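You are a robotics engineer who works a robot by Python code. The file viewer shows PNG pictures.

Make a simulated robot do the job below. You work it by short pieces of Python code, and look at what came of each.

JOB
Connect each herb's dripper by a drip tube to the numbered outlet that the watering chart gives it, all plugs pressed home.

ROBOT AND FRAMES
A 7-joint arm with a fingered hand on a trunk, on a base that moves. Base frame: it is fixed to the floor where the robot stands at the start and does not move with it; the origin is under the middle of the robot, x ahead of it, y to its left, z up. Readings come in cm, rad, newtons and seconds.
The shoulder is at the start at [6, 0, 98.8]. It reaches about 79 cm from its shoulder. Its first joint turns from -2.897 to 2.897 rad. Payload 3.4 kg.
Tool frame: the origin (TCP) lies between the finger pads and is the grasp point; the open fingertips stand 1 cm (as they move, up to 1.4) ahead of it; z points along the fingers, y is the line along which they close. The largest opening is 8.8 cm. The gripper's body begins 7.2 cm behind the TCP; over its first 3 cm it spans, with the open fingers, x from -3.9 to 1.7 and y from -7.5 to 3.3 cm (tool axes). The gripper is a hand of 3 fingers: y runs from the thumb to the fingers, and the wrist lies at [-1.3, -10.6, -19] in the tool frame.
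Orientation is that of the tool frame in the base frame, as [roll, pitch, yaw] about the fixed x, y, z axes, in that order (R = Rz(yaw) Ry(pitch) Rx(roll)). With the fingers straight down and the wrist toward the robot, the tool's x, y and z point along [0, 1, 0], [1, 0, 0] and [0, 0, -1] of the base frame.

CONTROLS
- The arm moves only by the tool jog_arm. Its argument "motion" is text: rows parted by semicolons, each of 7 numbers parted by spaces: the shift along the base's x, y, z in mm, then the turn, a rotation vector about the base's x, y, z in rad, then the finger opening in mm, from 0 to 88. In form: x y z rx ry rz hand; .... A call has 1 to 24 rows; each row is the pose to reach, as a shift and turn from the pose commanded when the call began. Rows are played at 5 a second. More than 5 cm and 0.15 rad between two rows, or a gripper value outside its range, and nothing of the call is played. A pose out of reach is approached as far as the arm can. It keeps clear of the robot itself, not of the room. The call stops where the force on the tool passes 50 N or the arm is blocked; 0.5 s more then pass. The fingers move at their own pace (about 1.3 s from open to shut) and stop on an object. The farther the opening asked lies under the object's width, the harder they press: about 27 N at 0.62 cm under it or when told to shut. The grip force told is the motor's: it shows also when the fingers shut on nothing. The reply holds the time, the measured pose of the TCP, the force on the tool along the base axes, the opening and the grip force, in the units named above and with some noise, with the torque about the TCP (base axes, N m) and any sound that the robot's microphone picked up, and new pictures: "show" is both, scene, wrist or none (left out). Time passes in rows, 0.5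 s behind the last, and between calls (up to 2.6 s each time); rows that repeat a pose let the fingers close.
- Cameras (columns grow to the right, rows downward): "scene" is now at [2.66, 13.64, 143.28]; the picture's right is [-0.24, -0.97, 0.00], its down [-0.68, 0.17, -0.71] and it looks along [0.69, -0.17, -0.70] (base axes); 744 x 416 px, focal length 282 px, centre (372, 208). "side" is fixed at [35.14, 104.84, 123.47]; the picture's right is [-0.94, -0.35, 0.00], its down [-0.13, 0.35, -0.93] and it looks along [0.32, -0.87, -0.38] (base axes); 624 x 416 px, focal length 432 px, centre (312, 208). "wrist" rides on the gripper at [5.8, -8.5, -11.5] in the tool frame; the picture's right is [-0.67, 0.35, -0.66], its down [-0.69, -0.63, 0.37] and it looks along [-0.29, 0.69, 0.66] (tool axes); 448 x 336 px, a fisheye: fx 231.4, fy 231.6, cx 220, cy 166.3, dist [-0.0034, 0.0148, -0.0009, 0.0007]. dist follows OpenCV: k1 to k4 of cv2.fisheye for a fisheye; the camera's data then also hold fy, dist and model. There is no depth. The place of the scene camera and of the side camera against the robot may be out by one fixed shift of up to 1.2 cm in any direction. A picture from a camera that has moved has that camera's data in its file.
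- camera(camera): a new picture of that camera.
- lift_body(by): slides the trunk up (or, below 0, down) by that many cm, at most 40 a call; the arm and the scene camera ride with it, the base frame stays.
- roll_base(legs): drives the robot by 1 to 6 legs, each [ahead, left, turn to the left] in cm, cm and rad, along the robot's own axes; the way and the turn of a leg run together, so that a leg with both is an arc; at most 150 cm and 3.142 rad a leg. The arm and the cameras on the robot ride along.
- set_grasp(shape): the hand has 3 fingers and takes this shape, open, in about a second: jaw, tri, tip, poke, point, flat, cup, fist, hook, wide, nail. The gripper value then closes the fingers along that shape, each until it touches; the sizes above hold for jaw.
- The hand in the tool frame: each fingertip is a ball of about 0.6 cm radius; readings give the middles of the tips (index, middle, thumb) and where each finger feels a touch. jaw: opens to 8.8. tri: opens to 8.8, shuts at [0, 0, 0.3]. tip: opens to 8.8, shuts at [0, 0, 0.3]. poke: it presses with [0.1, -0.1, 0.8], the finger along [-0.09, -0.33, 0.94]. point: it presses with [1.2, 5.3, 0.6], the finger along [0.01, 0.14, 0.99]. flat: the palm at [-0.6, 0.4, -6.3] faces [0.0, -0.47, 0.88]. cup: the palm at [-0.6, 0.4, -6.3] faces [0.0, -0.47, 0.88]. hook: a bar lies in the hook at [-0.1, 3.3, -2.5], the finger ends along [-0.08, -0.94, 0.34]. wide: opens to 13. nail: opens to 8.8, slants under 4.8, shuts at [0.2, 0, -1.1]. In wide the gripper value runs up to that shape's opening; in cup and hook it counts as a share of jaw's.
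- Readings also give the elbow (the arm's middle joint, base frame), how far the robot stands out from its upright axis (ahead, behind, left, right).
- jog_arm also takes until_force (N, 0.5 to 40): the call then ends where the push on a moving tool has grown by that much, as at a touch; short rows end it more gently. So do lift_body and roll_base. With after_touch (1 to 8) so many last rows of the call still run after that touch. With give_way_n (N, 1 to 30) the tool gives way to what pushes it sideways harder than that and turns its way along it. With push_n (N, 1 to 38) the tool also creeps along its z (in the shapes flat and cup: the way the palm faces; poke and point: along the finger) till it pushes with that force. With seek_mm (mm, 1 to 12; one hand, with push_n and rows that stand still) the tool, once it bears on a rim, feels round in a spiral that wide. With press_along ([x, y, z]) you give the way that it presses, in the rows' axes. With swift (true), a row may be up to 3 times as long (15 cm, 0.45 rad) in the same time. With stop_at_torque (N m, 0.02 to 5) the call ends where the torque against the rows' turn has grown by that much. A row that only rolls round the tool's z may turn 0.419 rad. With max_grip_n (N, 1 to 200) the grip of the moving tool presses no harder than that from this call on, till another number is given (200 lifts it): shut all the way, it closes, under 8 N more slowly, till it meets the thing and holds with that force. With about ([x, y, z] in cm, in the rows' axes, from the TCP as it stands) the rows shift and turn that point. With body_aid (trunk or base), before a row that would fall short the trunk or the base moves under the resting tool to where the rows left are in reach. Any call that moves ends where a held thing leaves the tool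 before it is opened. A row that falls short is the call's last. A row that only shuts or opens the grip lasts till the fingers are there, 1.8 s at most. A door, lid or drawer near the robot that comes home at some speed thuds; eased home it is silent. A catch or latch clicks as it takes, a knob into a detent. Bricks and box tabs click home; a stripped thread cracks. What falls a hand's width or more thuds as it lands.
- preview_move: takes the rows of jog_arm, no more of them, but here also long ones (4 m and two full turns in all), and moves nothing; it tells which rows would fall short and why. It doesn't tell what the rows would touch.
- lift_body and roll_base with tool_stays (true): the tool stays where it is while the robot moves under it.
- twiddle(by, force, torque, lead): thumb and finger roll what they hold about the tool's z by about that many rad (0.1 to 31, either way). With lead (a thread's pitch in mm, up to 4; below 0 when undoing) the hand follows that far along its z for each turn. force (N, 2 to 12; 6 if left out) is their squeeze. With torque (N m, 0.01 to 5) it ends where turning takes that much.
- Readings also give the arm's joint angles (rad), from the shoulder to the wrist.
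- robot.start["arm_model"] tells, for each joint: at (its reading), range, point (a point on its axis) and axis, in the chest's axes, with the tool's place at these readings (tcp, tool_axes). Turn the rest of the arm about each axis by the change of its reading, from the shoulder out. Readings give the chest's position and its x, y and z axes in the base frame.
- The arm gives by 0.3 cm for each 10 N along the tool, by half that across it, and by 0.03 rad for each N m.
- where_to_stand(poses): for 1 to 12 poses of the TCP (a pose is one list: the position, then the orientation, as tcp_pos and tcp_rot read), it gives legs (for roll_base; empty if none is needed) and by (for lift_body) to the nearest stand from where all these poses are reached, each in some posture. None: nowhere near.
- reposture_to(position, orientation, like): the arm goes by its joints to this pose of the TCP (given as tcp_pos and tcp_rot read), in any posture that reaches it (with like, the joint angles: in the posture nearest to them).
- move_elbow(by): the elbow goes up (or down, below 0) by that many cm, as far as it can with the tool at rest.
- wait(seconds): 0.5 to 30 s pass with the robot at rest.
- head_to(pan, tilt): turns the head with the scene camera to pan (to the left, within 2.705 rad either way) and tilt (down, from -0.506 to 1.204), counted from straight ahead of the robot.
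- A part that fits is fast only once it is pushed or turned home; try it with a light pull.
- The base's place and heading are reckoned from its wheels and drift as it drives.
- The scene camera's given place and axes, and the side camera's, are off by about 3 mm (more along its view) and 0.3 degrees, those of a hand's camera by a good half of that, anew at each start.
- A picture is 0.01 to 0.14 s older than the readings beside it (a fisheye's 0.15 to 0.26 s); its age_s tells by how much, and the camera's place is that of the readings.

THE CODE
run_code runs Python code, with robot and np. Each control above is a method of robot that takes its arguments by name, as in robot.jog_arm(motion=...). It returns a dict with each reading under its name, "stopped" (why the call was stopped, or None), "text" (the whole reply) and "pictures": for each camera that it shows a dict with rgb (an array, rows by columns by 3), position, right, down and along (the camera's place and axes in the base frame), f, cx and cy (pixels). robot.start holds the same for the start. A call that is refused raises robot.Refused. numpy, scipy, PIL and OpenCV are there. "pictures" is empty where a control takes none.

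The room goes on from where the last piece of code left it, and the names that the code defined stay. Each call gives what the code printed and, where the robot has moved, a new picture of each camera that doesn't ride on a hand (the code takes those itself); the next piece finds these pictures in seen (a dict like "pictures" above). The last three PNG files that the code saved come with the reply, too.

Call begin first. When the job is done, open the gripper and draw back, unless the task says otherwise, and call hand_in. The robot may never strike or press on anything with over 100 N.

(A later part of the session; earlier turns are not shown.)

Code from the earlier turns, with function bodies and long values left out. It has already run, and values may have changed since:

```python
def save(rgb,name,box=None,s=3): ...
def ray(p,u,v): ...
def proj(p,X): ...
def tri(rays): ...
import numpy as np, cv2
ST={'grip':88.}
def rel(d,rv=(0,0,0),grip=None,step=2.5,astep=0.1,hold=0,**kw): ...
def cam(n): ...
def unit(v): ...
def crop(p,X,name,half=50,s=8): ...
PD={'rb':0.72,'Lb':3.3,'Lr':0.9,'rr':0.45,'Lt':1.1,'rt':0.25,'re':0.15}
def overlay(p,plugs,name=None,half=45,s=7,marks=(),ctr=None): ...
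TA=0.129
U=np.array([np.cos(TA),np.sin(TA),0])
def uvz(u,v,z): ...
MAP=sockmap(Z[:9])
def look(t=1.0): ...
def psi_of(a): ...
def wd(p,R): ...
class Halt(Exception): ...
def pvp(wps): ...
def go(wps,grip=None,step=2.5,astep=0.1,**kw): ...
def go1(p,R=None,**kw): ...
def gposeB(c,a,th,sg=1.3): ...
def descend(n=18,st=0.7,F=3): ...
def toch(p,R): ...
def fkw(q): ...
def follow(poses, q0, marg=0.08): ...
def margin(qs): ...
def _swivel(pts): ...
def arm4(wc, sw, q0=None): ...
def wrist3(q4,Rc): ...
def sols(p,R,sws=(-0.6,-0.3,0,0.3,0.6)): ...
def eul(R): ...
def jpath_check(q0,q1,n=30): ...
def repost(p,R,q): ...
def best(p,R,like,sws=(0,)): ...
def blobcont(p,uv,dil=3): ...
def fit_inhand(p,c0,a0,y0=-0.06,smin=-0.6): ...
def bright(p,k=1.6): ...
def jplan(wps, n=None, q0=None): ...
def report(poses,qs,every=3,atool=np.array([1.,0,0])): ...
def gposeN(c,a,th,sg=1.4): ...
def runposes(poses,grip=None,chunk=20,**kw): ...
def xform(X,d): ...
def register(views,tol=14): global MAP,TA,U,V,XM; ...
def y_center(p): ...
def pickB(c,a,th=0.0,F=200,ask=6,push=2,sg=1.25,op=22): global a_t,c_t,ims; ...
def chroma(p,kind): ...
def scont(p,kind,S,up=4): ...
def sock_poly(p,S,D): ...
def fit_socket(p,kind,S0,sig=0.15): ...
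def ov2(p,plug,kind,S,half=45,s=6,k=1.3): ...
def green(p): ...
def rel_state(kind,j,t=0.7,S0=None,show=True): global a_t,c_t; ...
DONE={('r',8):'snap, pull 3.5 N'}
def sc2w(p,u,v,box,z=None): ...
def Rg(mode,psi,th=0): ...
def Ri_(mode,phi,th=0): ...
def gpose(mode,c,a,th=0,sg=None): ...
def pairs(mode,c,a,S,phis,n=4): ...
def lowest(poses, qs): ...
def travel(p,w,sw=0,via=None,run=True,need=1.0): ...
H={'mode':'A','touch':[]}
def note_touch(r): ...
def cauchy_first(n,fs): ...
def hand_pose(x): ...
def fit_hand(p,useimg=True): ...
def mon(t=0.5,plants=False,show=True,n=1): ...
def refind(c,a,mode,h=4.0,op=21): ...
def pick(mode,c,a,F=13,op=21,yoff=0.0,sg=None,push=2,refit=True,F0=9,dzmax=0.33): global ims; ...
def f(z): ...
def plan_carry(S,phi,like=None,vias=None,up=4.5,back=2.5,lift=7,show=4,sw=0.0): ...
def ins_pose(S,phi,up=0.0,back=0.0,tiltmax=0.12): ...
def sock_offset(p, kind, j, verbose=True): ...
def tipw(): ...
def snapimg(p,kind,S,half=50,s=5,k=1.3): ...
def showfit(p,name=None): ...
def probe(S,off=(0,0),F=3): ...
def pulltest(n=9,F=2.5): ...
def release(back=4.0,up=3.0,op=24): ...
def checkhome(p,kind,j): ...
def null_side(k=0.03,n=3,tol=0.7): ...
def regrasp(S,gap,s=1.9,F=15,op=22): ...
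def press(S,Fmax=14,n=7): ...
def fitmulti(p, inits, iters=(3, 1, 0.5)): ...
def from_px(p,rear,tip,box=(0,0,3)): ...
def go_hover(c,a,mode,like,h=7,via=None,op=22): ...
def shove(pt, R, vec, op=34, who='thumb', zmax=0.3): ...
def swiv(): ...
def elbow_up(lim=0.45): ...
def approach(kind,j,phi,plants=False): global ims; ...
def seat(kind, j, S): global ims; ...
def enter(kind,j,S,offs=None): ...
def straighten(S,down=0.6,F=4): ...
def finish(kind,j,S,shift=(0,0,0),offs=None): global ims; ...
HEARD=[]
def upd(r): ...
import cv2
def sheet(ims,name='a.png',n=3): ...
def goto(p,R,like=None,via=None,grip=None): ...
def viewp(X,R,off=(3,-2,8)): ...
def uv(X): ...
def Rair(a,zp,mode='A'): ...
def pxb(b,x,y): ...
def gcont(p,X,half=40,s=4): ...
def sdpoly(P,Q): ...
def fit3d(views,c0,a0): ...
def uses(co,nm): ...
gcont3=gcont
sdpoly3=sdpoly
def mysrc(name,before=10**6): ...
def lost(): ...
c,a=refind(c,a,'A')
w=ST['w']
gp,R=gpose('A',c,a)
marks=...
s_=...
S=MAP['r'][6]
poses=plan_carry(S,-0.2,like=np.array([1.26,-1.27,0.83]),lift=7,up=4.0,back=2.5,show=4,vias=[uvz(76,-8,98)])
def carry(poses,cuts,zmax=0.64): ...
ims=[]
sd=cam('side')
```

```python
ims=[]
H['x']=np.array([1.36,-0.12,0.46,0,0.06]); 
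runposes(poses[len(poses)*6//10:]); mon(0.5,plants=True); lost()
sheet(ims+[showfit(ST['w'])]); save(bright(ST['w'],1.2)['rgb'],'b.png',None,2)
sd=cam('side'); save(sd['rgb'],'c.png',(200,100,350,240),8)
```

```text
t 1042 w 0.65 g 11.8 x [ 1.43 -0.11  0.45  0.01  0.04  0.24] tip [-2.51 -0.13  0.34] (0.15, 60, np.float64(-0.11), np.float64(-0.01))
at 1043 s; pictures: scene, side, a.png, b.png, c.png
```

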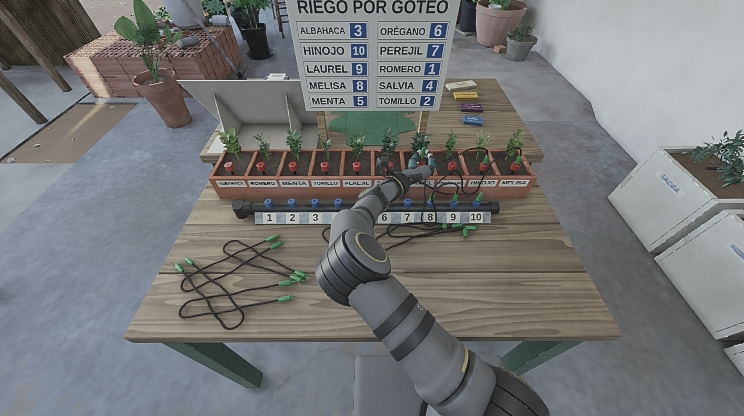

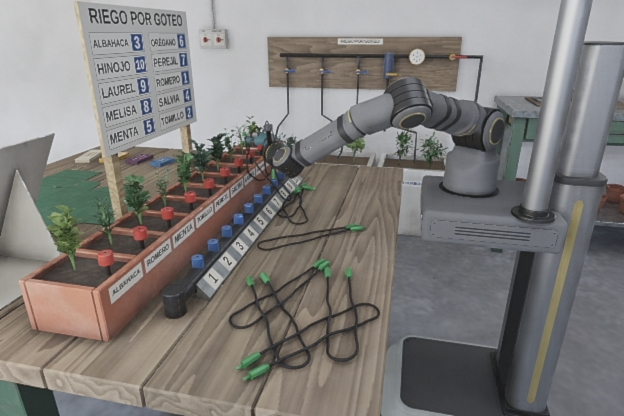

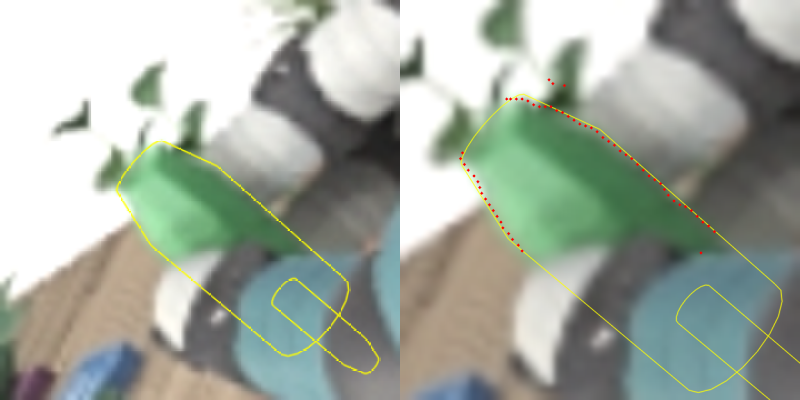

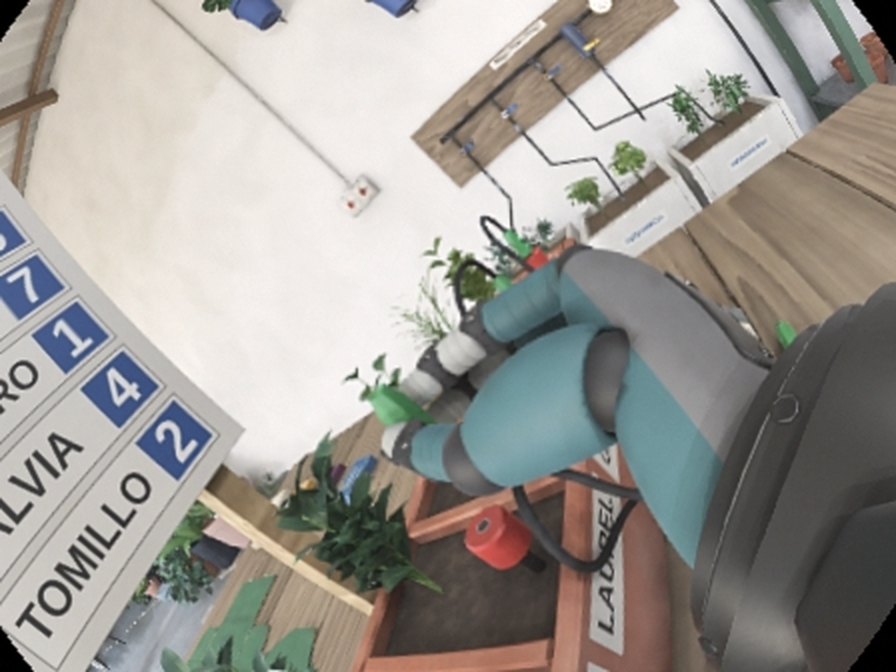

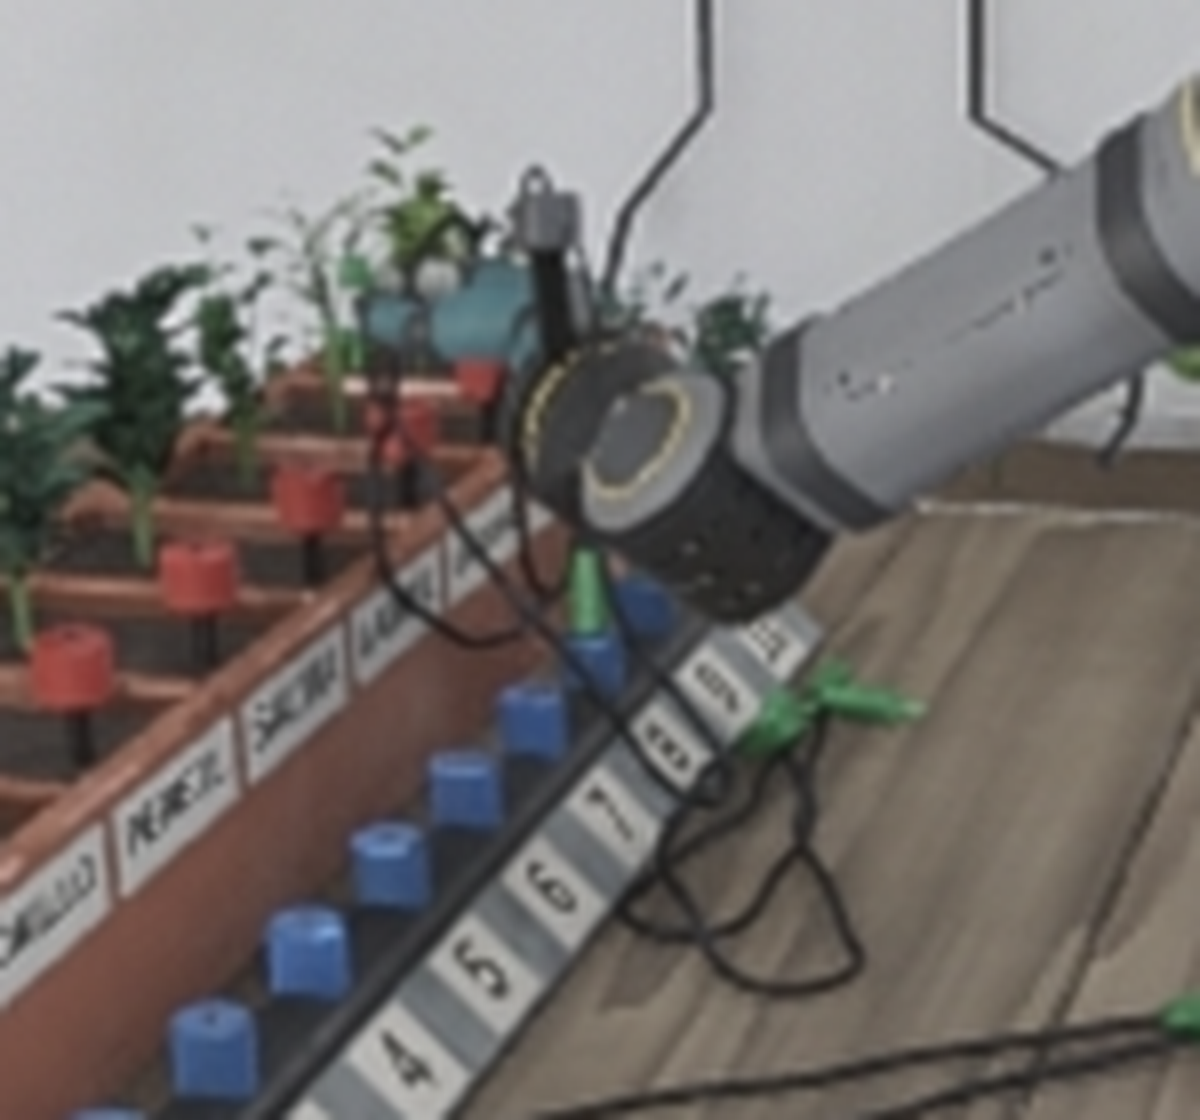

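```python
ims=[]
S=approach('r',6,-0.2,plants=True)
sheet(ims,n=3)
crop(cam('side'),S,'c.png',30,14)
```

```text
t 1044 w 0.65 g 12.0 x [ 1.44 -0.09  0.48  0.01  0.04  0.18] tip [-2.52 -0.13  0.39] (0.24, 62, np.float64(-0.09), np.float64(-0.0)) 
   offset [-0.07  0.22 -0.12] holes ['r6'] outlines ['b6', 'r6'] 0.25
t 1047 w 0.65 g 12.7 x [ 1.34 -0.08  0.48  0.03  0.05  0.32] tip [-2.42 -0.14  0.35] (0.39, 68, np.float64(-0.08), np.float64(0.01)) 
   offset [-0.07  0.2  -0.07] holes [] outlines ['b6', 'r6'] 0.87
tip-S [ 0.11 -0.17  0.79] plug axis [-0.01  0.02 -1.  ] F [-0.07, -0.09, 0.32]
at 1047 s; pictures: scene, side, a.png, c.png
```

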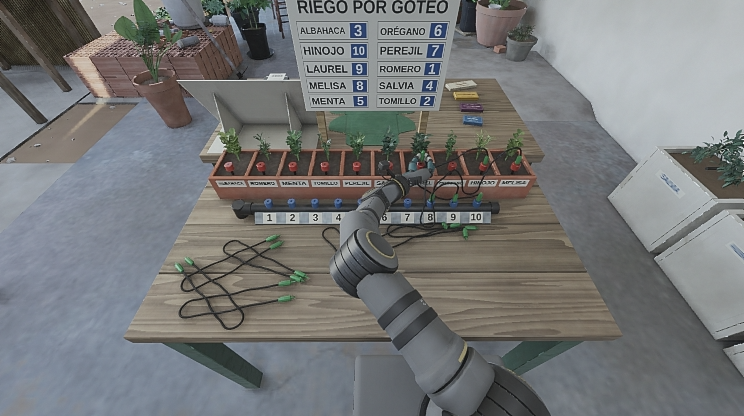

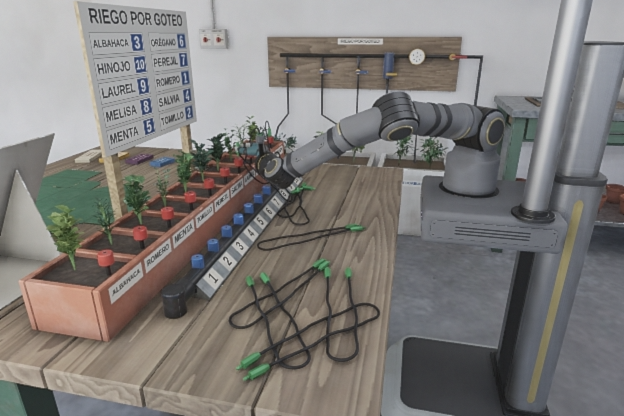

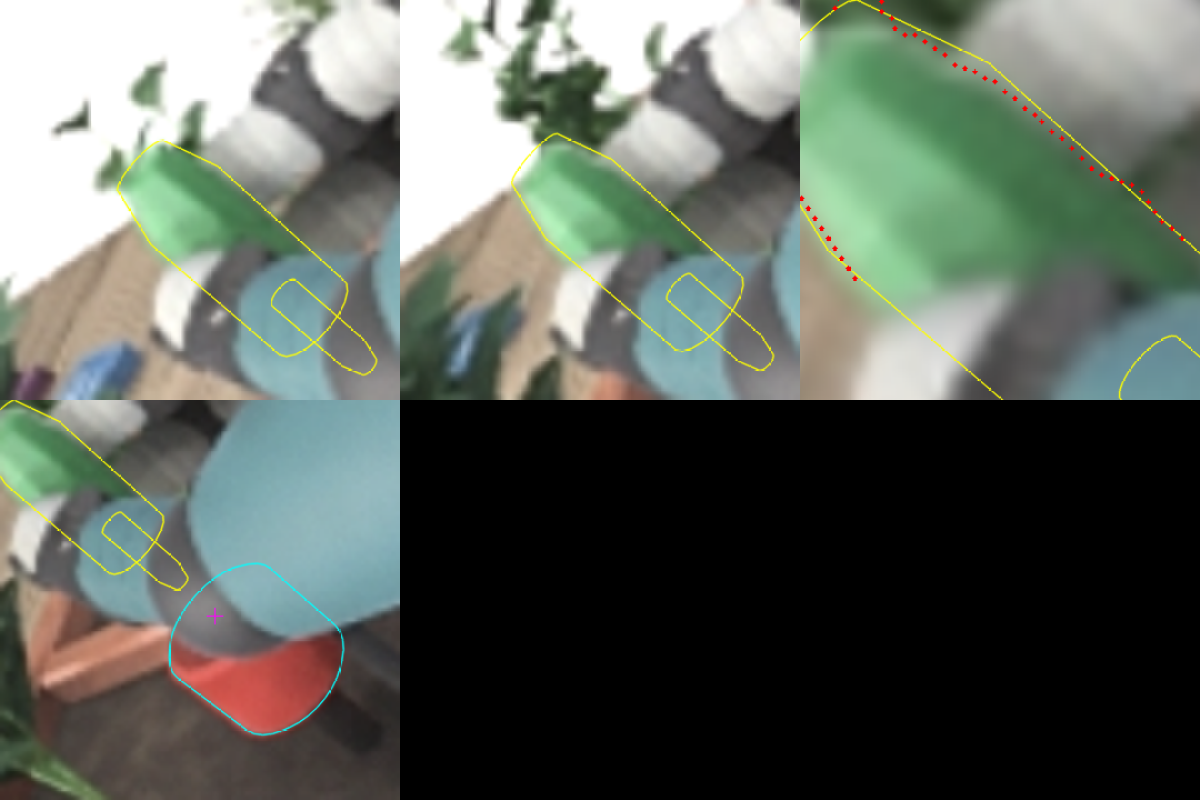

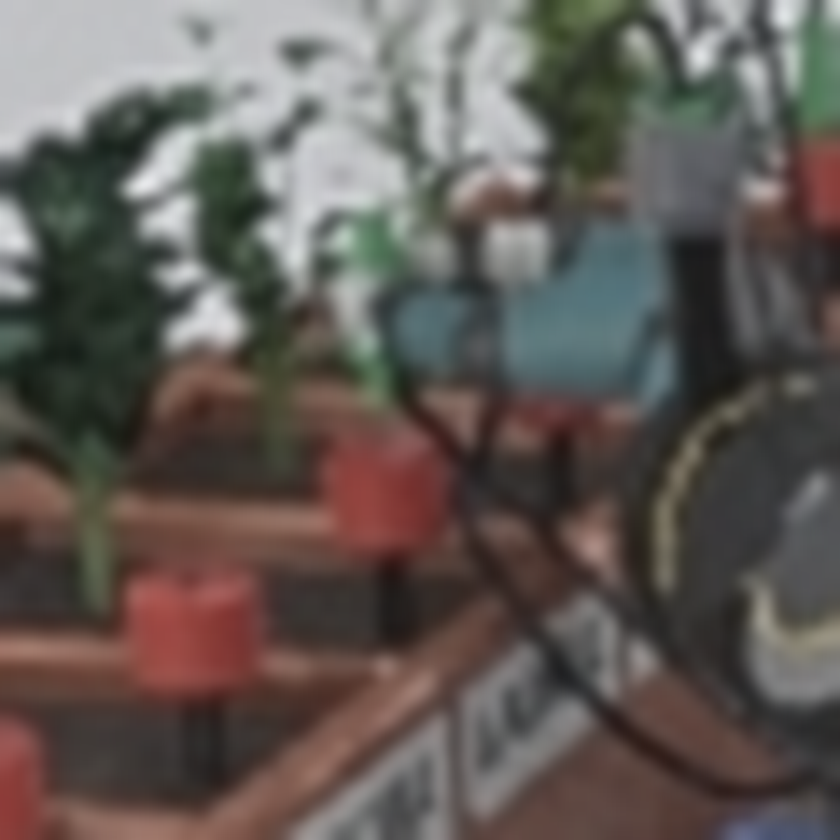

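```python
H['x']=np.array([1.42,-0.11,0.46,0.01,0.04]); H['c'],H['a']=hand_pose(H['x']); H['tip']=H['c']+H['a']*PD['Lt']
finish('r',6,S)
print(DONE[('r',6)], HEARD[-3:])
```

```text
probe off [0. 0.] -> tip-S [-0.05 -0.05 -0.25] F [-0.04, -0.13, 1.35] w 0.63 stopped  
t 1052 w 0.63 g 12.1 x [ 1.59 -0.14  0.69  0.01  0.05 -0.03] tip [-2.67 -0.17  0.57] (0.22, 65, np.float64(-0.11), np.float64(-0.0)) 
probe off [ 0.17 -0.14] -> tip-S [ 0.2  -0.25 -0.39] F [-0.33, -0.13, -0.01] w 0.0 stopped  
Traceback (most recent call last):
  File "code142", line 3, in <module>
    finish('r',6,S)
    ~~~~~~^^^^^^^^^
  File "code90", line 5, in finish
    ok=enter(kind,j,S1,offs)
  File "code133", line 4, in lost
    jog([[0,0,0,0,0,0,24]]*3); raise Halt('plug lost')
                               ^^^^^^^^^^^^^^^^^^^^^^^
Halt: plug lost
at 1057 s; pictures: scene, side
```

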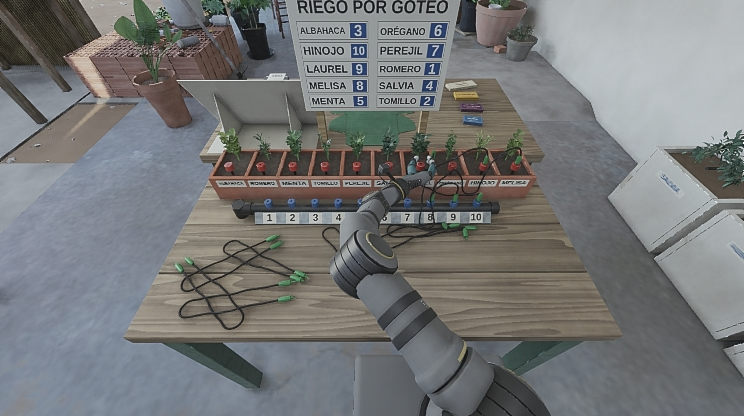

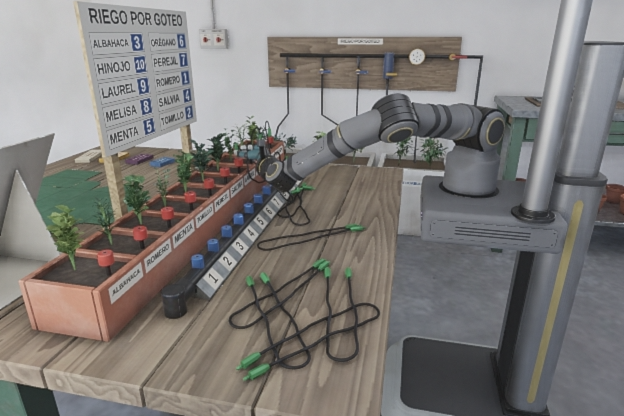

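```python
w=look(); print(ST['r']['width'],ST['r']['fingertips'],HEARD[-2:])
save(bright(w,1.2)['rgb'],'a.png',None,2)
rel(-unit(ST['R'][:,2]*[1,1,0])*5+np.array([0,0,4.]),step=1.5)
w2=look(); save(bright(w2,1.2)['rgb'],'b.png',None,3)
sd=cam('side'); save(sd['rgb'],'c.png',(200,100,350,240),8)
```

```text
2.15 [[0.49, 1.8, 0.39], [-0.91, 1.79, 0.36], [-0.02, -1.9, 0.29]] [(995.0, 'snap')]
at 1061 s; pictures: scene, side, a.png, b.png, c.png
```

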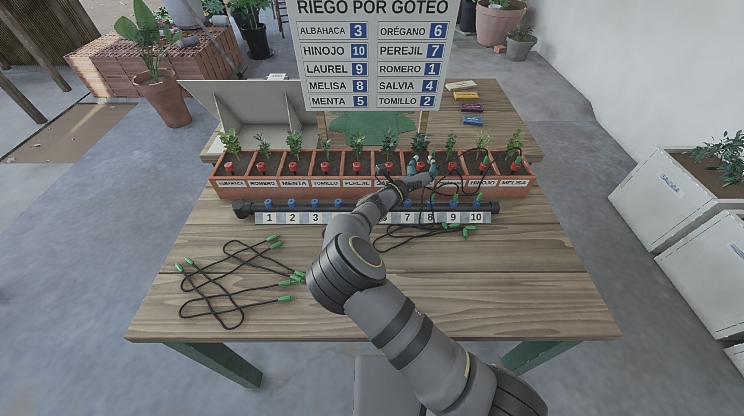

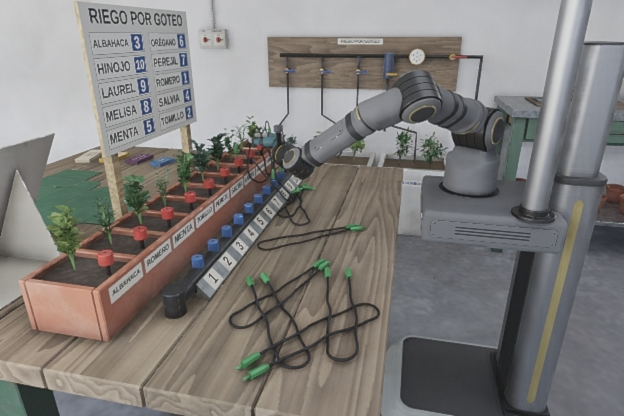

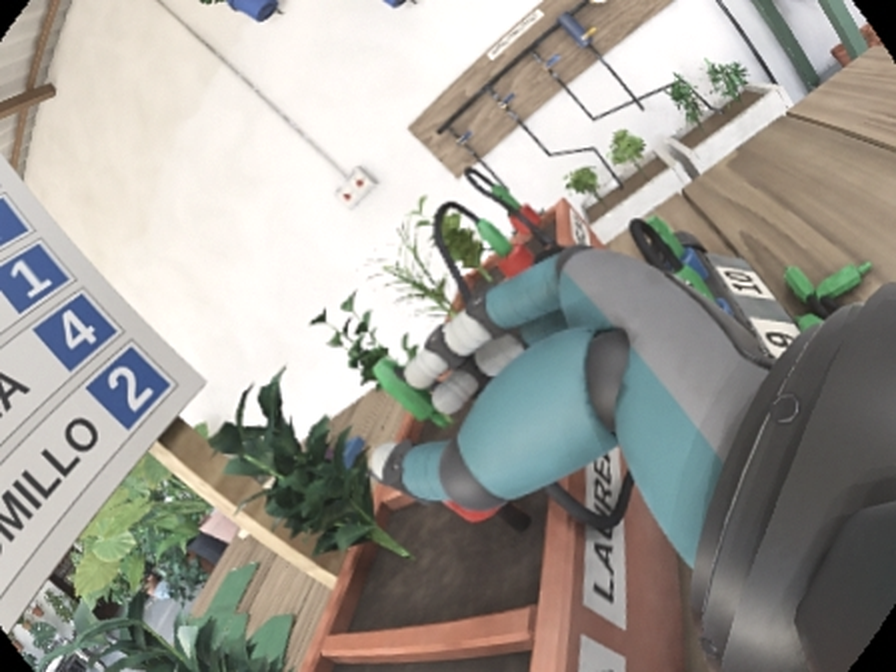

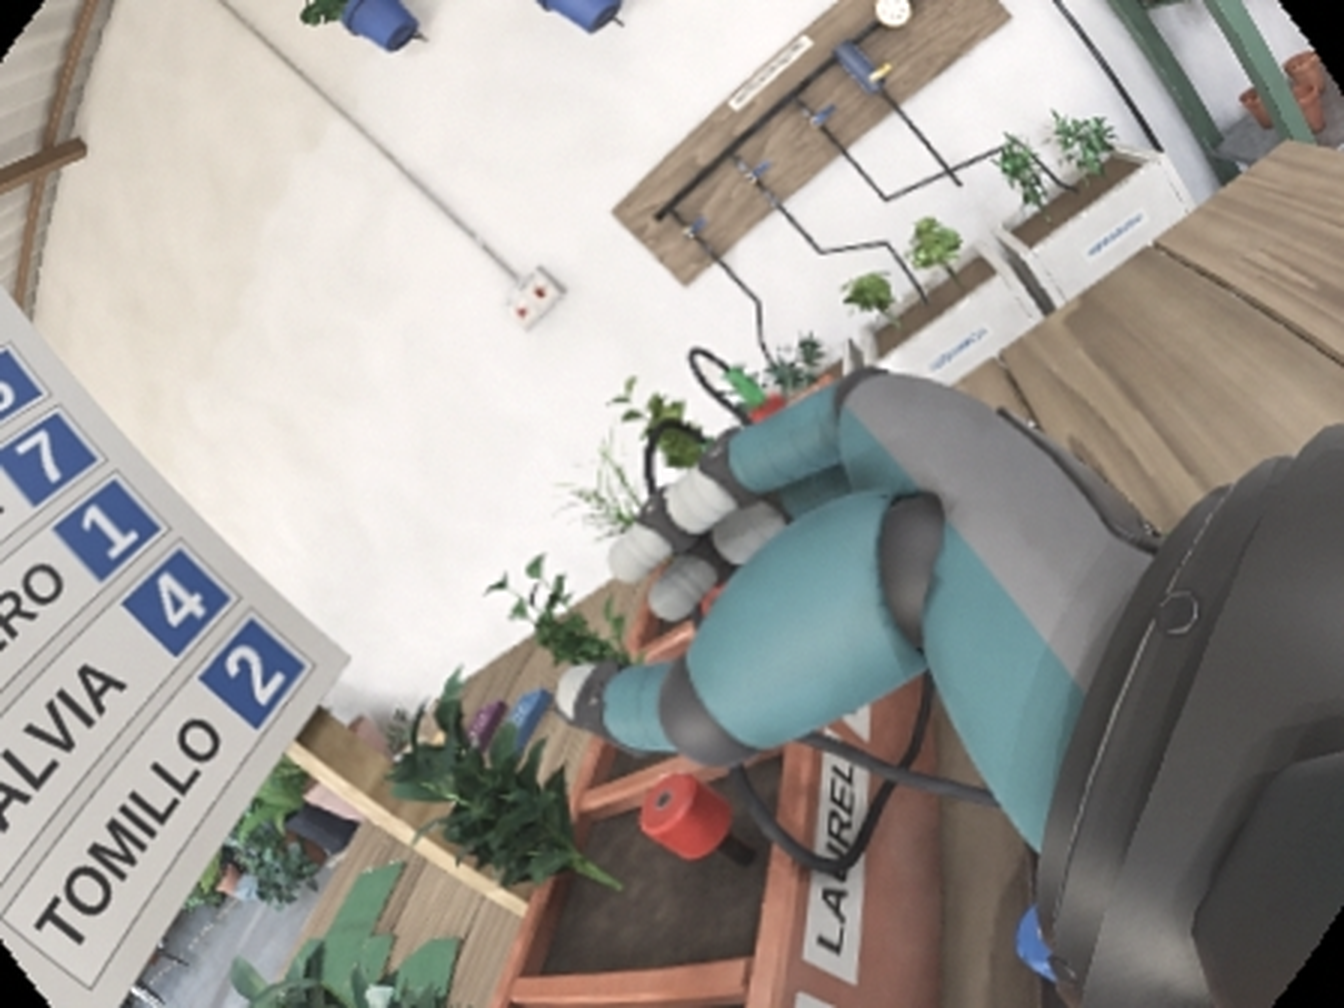

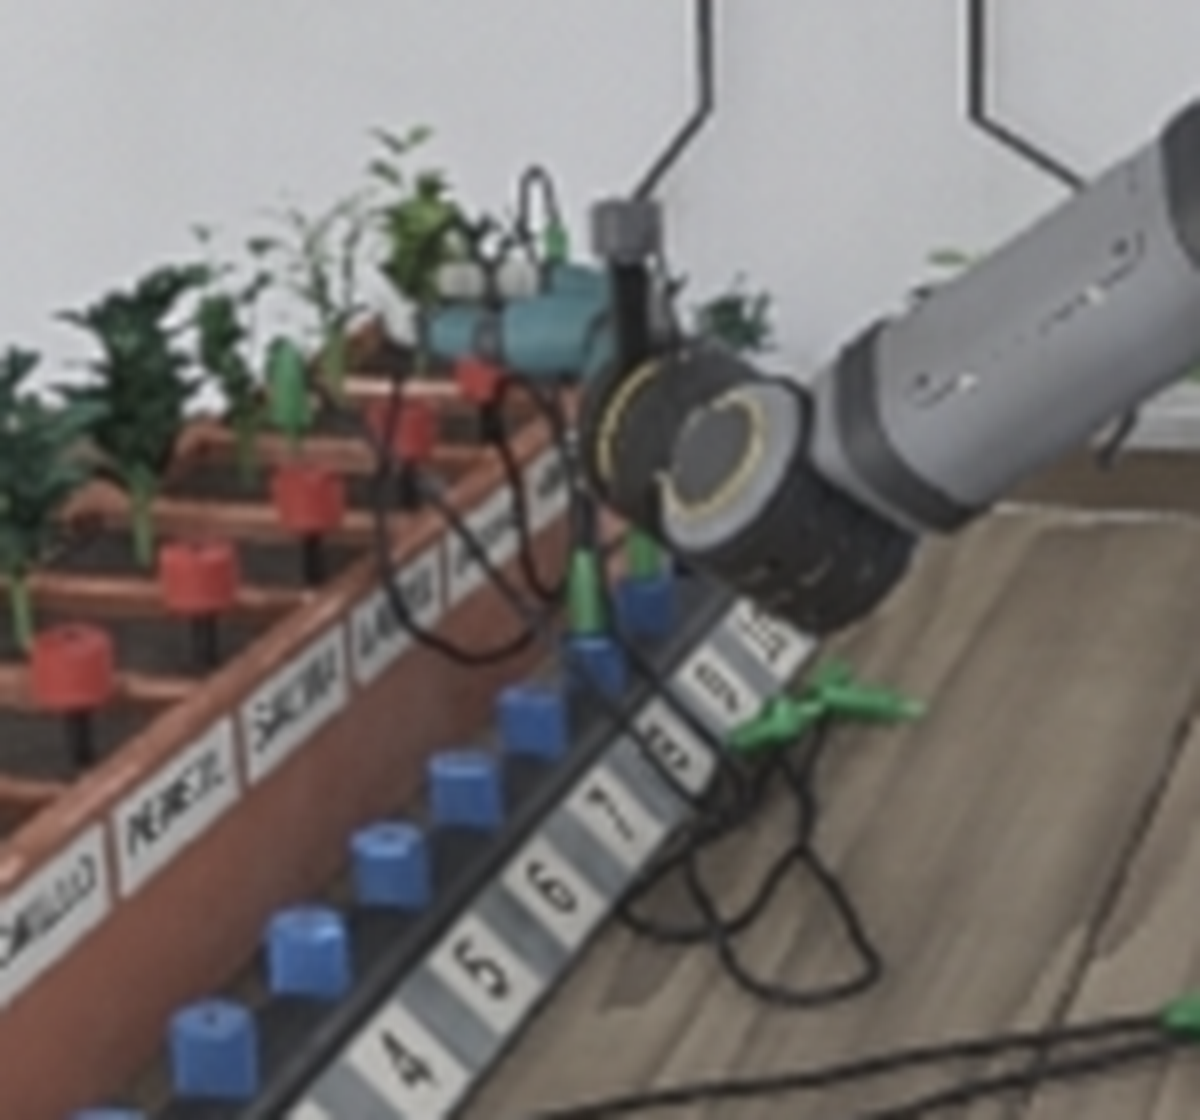

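```python
bs=(200,100,8)
t1=tri([ray(w,382/2,365/2),ray(sd,*pxb(bs,283,340))]); t2=tri([ray(w,447/2,424/2),ray(sd,*pxb(bs,297,440))])
print(uv(t1[0]),t1[1],uv(t2[0]),t2[1]); print(uv(MAP['r'][6]),uv(MAP['r'][7]),uv(ST['p']))
sc=cam('scene'); save(sc['rgb'],'a.png',(380,130,500,250),9)
print(proj(sd,MAP['r'][6]),pxb(bs,308,470))
```

```text
[ 99.74 -20.15  92.91] [0.004286520736477908, 0.004286520736476657] [ 98.6  -18.59  89.23] [0.3146296834261859, 0.31462968342619824]
[ 95.25 -13.48  90.51] [ 95.25 -23.27  90.51] [ 89.79 -12.37  96.75]
[241.09 156.36] (238.0625, 158.3125)
at 1061 s; pictures: a.png
```

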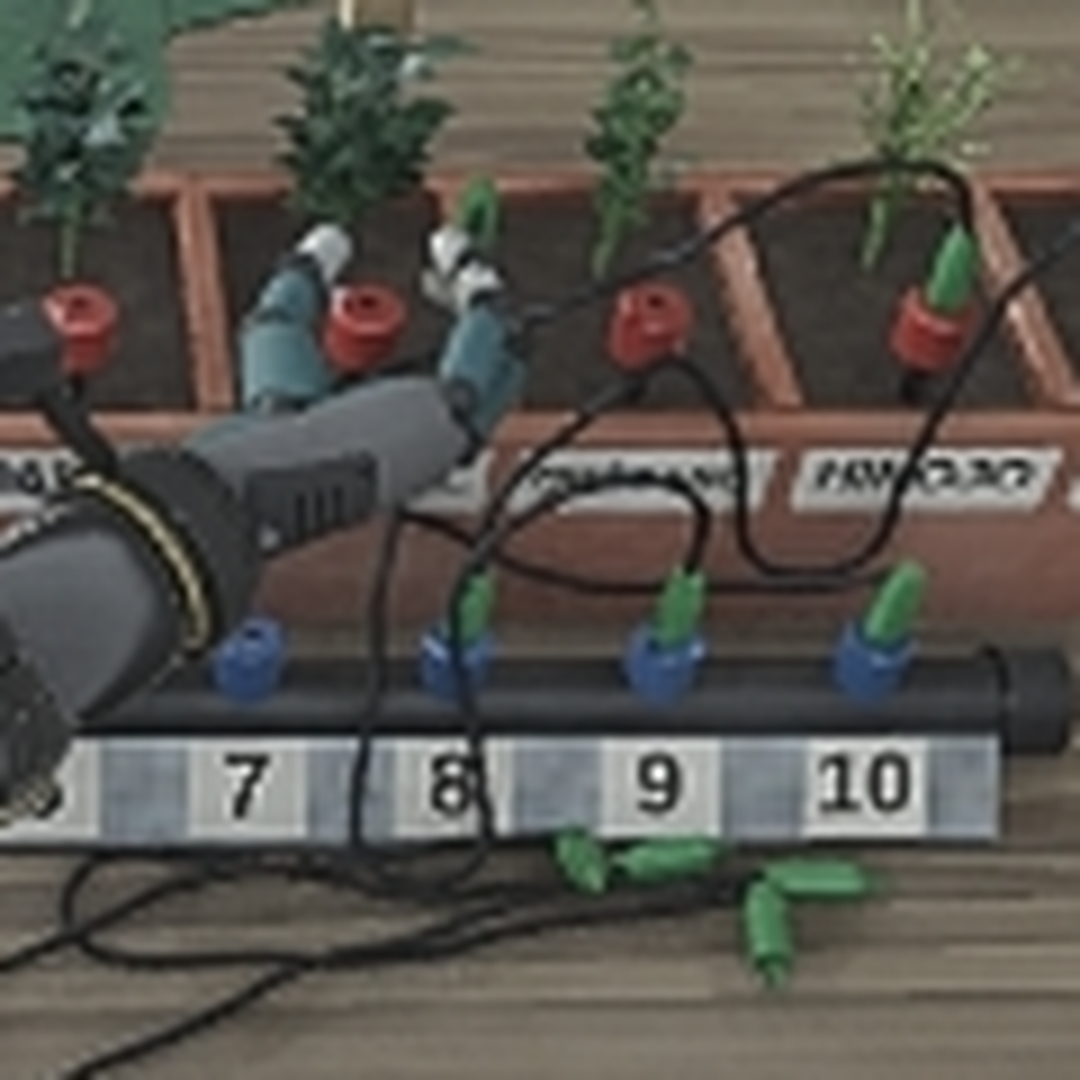

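```python
Xp=uvz(99.2,-19.3,91.5)
print(mysrc('Ri_'), mysrc('Rins'))
R=Ri_('A',TA-0.1,0.7); p=viewp(Xp,R,(3,-2.5,11))
print(uv(p),uv(R[:,2]),[(s[0],s[1]) for s in sols(p,R,(0,))],pvp([(p,R)]))
go([(ST['p']+np.array([0,0,3.]),ST['R']),(p,R)]); va=look()
R2=Ri_('A',TA+0.5,0.7); p2=viewp(Xp,R2,(3,-2.5,11))
print(uv(p2),[(s[0],s[1]) for s in sols(p2,R2,(0,))],pvp([(p2,R2)]))
crop(bright(va,1.2),Xp-U*3,'a.png',80,7)
```

```text
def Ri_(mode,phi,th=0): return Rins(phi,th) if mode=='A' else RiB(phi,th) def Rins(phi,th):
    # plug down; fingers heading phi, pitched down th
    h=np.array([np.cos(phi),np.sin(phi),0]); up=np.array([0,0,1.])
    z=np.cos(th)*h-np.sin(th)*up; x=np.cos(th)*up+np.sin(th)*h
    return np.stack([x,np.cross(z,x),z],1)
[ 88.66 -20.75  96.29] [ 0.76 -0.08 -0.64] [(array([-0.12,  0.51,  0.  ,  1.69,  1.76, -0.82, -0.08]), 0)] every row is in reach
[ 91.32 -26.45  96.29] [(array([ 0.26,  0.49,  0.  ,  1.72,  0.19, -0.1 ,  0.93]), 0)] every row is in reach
at 1064 s; pictures: scene, side, a.png
```

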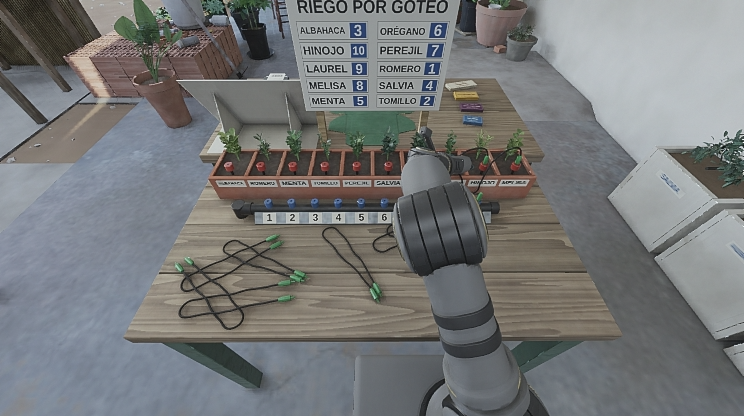

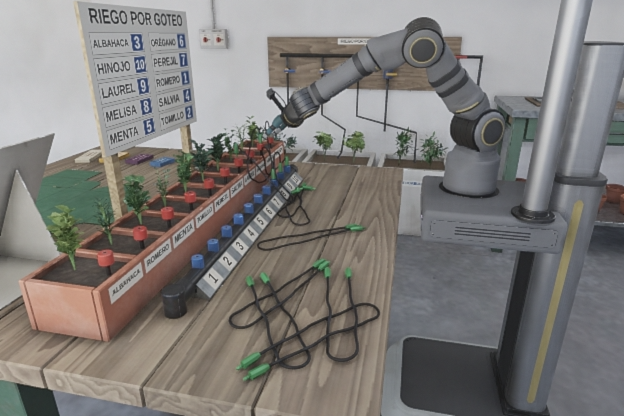

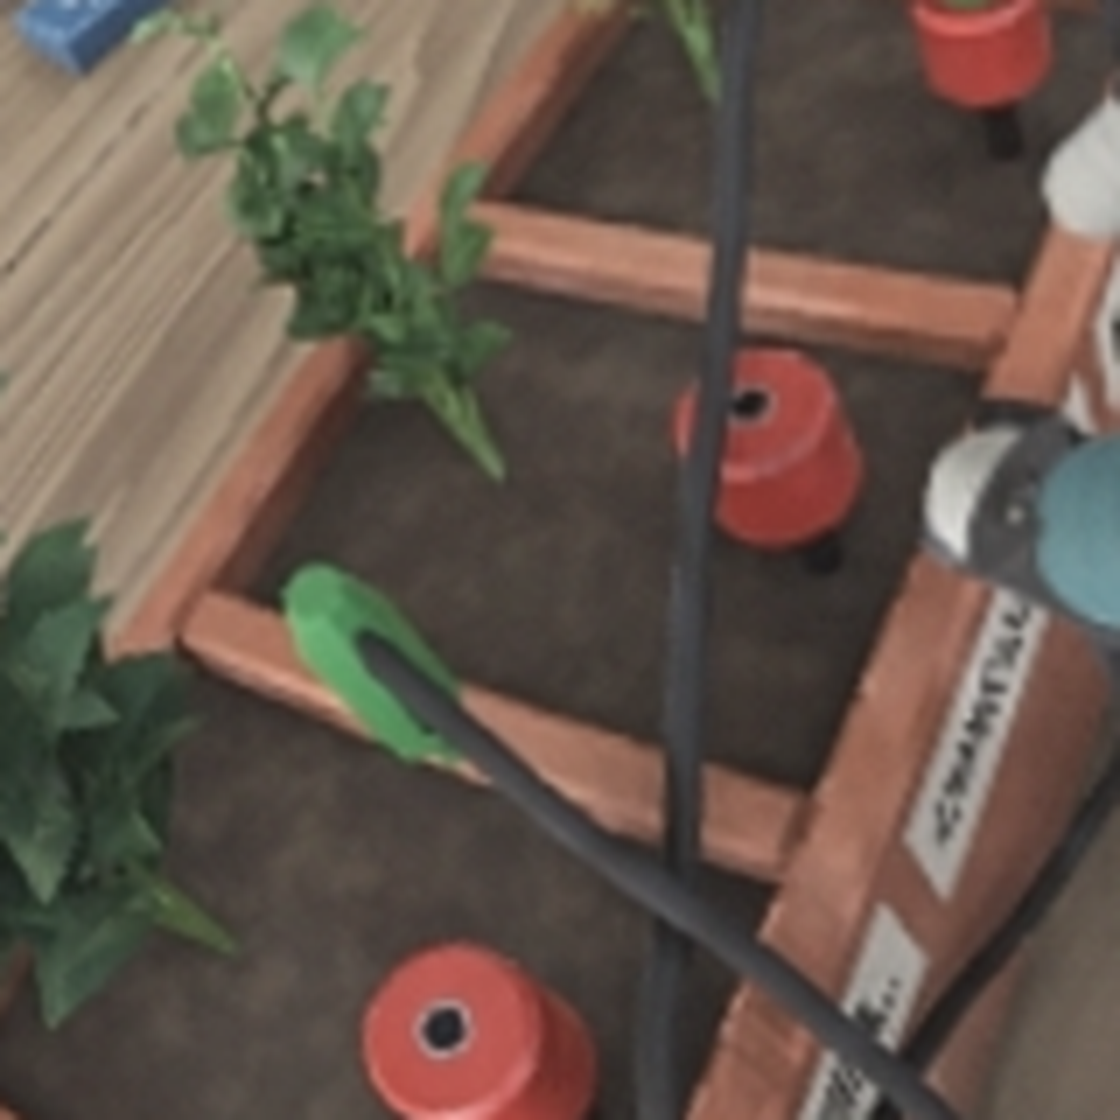

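```python
R2=Ri_('A',TA+0.0,0.1); p2=viewp(Xp,R2,(-4.5,-3.5,12.5))
print(uv(p2),pvp([(p2,R2)]))
go1(p2,R2); vb=look()
ba=crop(bright(va,1.2),Xp,'a.png',35,12); bb=crop(bright(vb,1.2),Xp,'b.png',35,12)
c0=uvz(98.6,-19,90.3); a0=unit(uvz(-0.1,0.1,-1))
c,a=fit3d([va,vb],c0,a0); print(uv(c),uv(a))
sheet([overlay(bright(v,1.3),[(c,a)],None,half=35,s=6) for v in (va,vb)],'c.png')
```

```text
[ 87.21 -22.8   97.23] every row is in reach
fit3d shift [-1.46  2.09  0.67  0.03  0.03 -0.59] med res 0.41
[ 97.41 -16.74  90.97] [-0.07  0.07 -1.  ]
at 1067 s; pictures: scene, side, a.png, b.png, c.png
```

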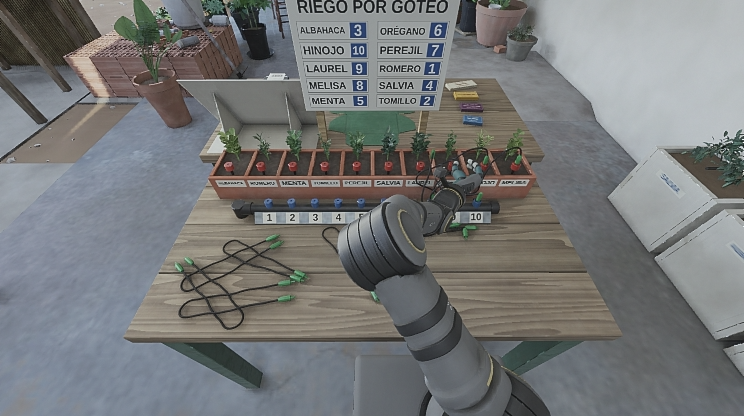

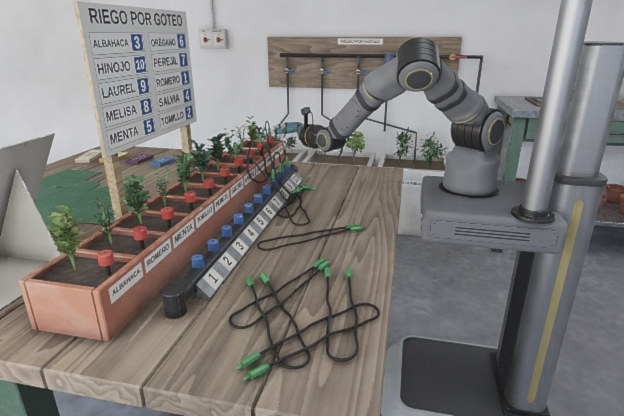

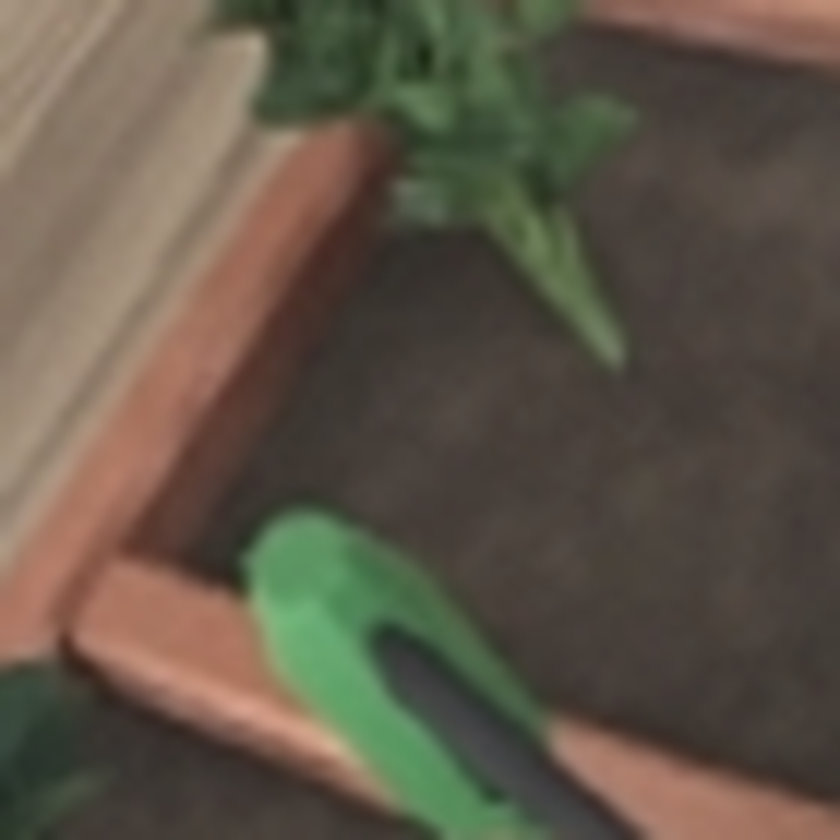

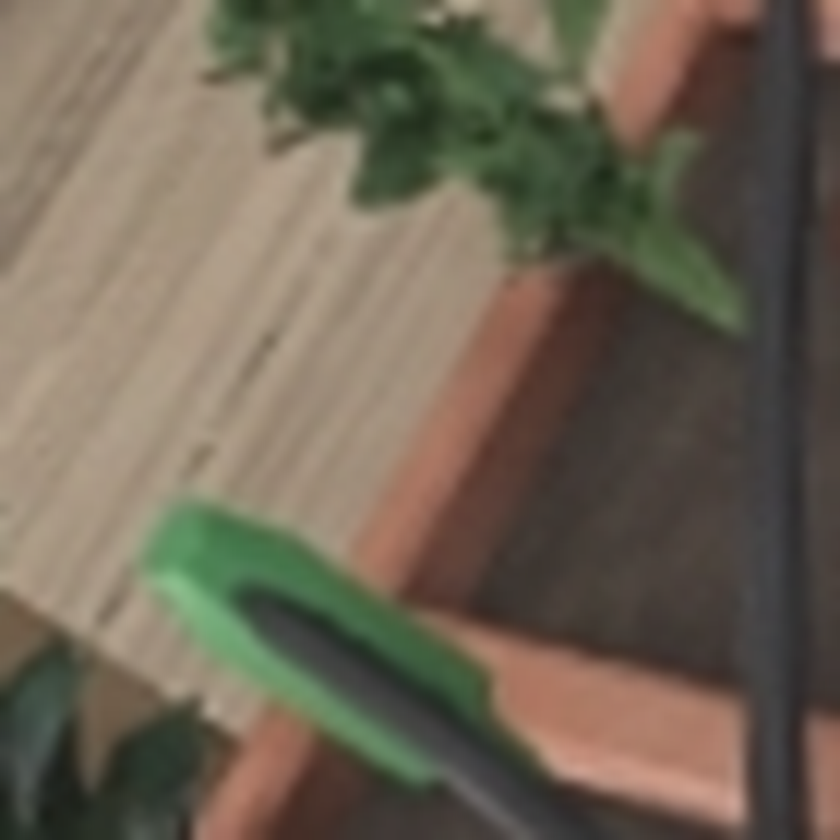

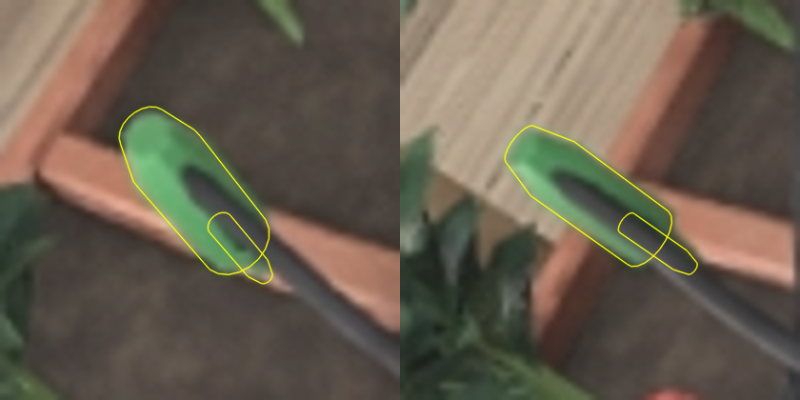

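```python
print(tri([ray(va,*pxb(ba,303,562)),ray(vb,*pxb(bb,175,535))]))
t_=tri([ray(va,*pxb(ba,303,562)),ray(vb,*pxb(bb,175,535))])[0]; print(uv(t_))
_g3=gcont3
def gcontH(p,X,half=40,s=4):
    Q=_g3(p,X,half,s); hull=cv2.convexHull(Q.astype(np.float32))[:,0]
    return Q[np.abs(sdpoly3(hull,Q))<0.7]
gcont3=gcontH
c,a=fit3d([va,vb],c,a); print(uv(c),uv(a),uv(c-a*2.96))
gcont3=_g3
sheet([overlay(bright(v,1.3),[(c,a)],None,half=35,s=6) for v in (va,vb)],'c.png')
# V-groove pinch
th=0.75; phi=-0.25
R=Ri_('A',TA+phi,th); g=c-a*1.75; gp=g-R@np.array([-0.12,-0.08,0.28])
print(uv(gp),wd(gp,R),[(s[0],s[1],s[2]) for s in sols(gp,R,(0,0.35,-0.35))])
for phi in (0,0.2): 
    R_=Ri_('A',TA+phi,th); print(phi,wd(gp,R_),[(s[0],s[1]) for s in sols(gp,R_,(0,))])
```

```text
(array([98.76, -4.84, 93.92]), [0.023789341562839166, 0.02378934156283686])
[ 97.42 -16.9   93.92]
fit3d shift [-0.16  0.01  0.05 -0.04  0.   -0.46] med res 0.19
[ 97.25 -16.72  91.02] [-0.11  0.07 -0.99] [ 97.58 -16.94  93.95]
[ 97.31 -16.89  93.03] 54.904811983750875 [(array([-0.2 ,  1.05,  0.  ,  0.85, -1.08,  1.13,  2.75]), 0, np.float64(0.24939014453695574)), (array([-0.2 ,  1.05,  0.  ,  0.85,  2.06, -1.13, -0.39]), 0, np.float64(0.797922291525166)), (array([-0.03,  1.08,  0.4 ,  0.85, -1.42,  1.25,  2.8 ]), 0.35, np.float64(0.20474997303232811)), (array([-0.03,  1.08,  0.4 ,  0.85,  1.72, -1.25, -0.34]), 0.35, np.float64(0.753438821409141)), (array([-0.37,  1.08, -0.4 ,  0.85, -0.71,  1.03,  2.66]), -0.35, np.float64(0.34255799250894636)), (array([-0.37,  1.08, -0.4 ,  0.85,  2.43, -1.03, -0.48]), -0.35, np.float64(0.42898887899155325))]
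0 51.305955626394514 [(array([-0.15,  0.87,  0.  ,  1.18, -1.21,  0.82,  2.77]), 0), (array([-0.15,  0.87,  0.  ,  1.18,  1.93, -0.82, -0.37]), 0)]
0.2 49.14166374456873 [(array([-0.09,  0.78,  0.  ,  1.34, -1.33,  0.58,  2.77]), 0), (array([-0.09,  0.78,  0.  ,  1.34,  1.81, -0.58, -0.37]), 0)]
at 1067 s; pictures: c.png
```

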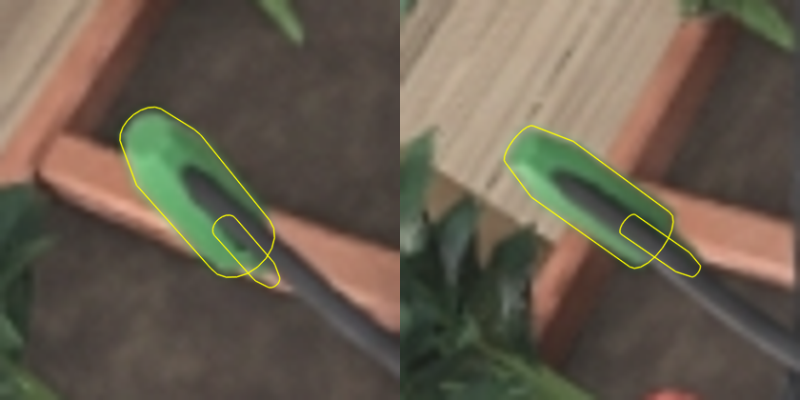

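```python
R=Rair(a,U); gp=c-R@np.array([-1.72,-0.03,0.33])
print(uv(gp),uv(R[:,2]),wd(gp,R),pvp([(gp,R)]),ST['q'])
go([(gp-R[:,2]*5+R[:,0]*3.5,R),(gp-R[:,2]*2.5+R[:,0]*0.6,R)],grip=24,step=1.5); vc=look()
print(ST['r']['mean force'],ST['r'].get('touch'))
sheet([overlay(bright(vc,1.3),[(c,a)],None,half=45,s=6)],'a.png')
```

```text
[ 97.12 -16.88  92.75] [ 0.99  0.01 -0.11] 47.43898971527237 every row is in reach [-0.87  0.86 -0.95  2.01  0.94 -0.66  1.54]
[-0.23, -0.1, 0.15] None
at 1071 s; pictures: scene, side, a.png
```

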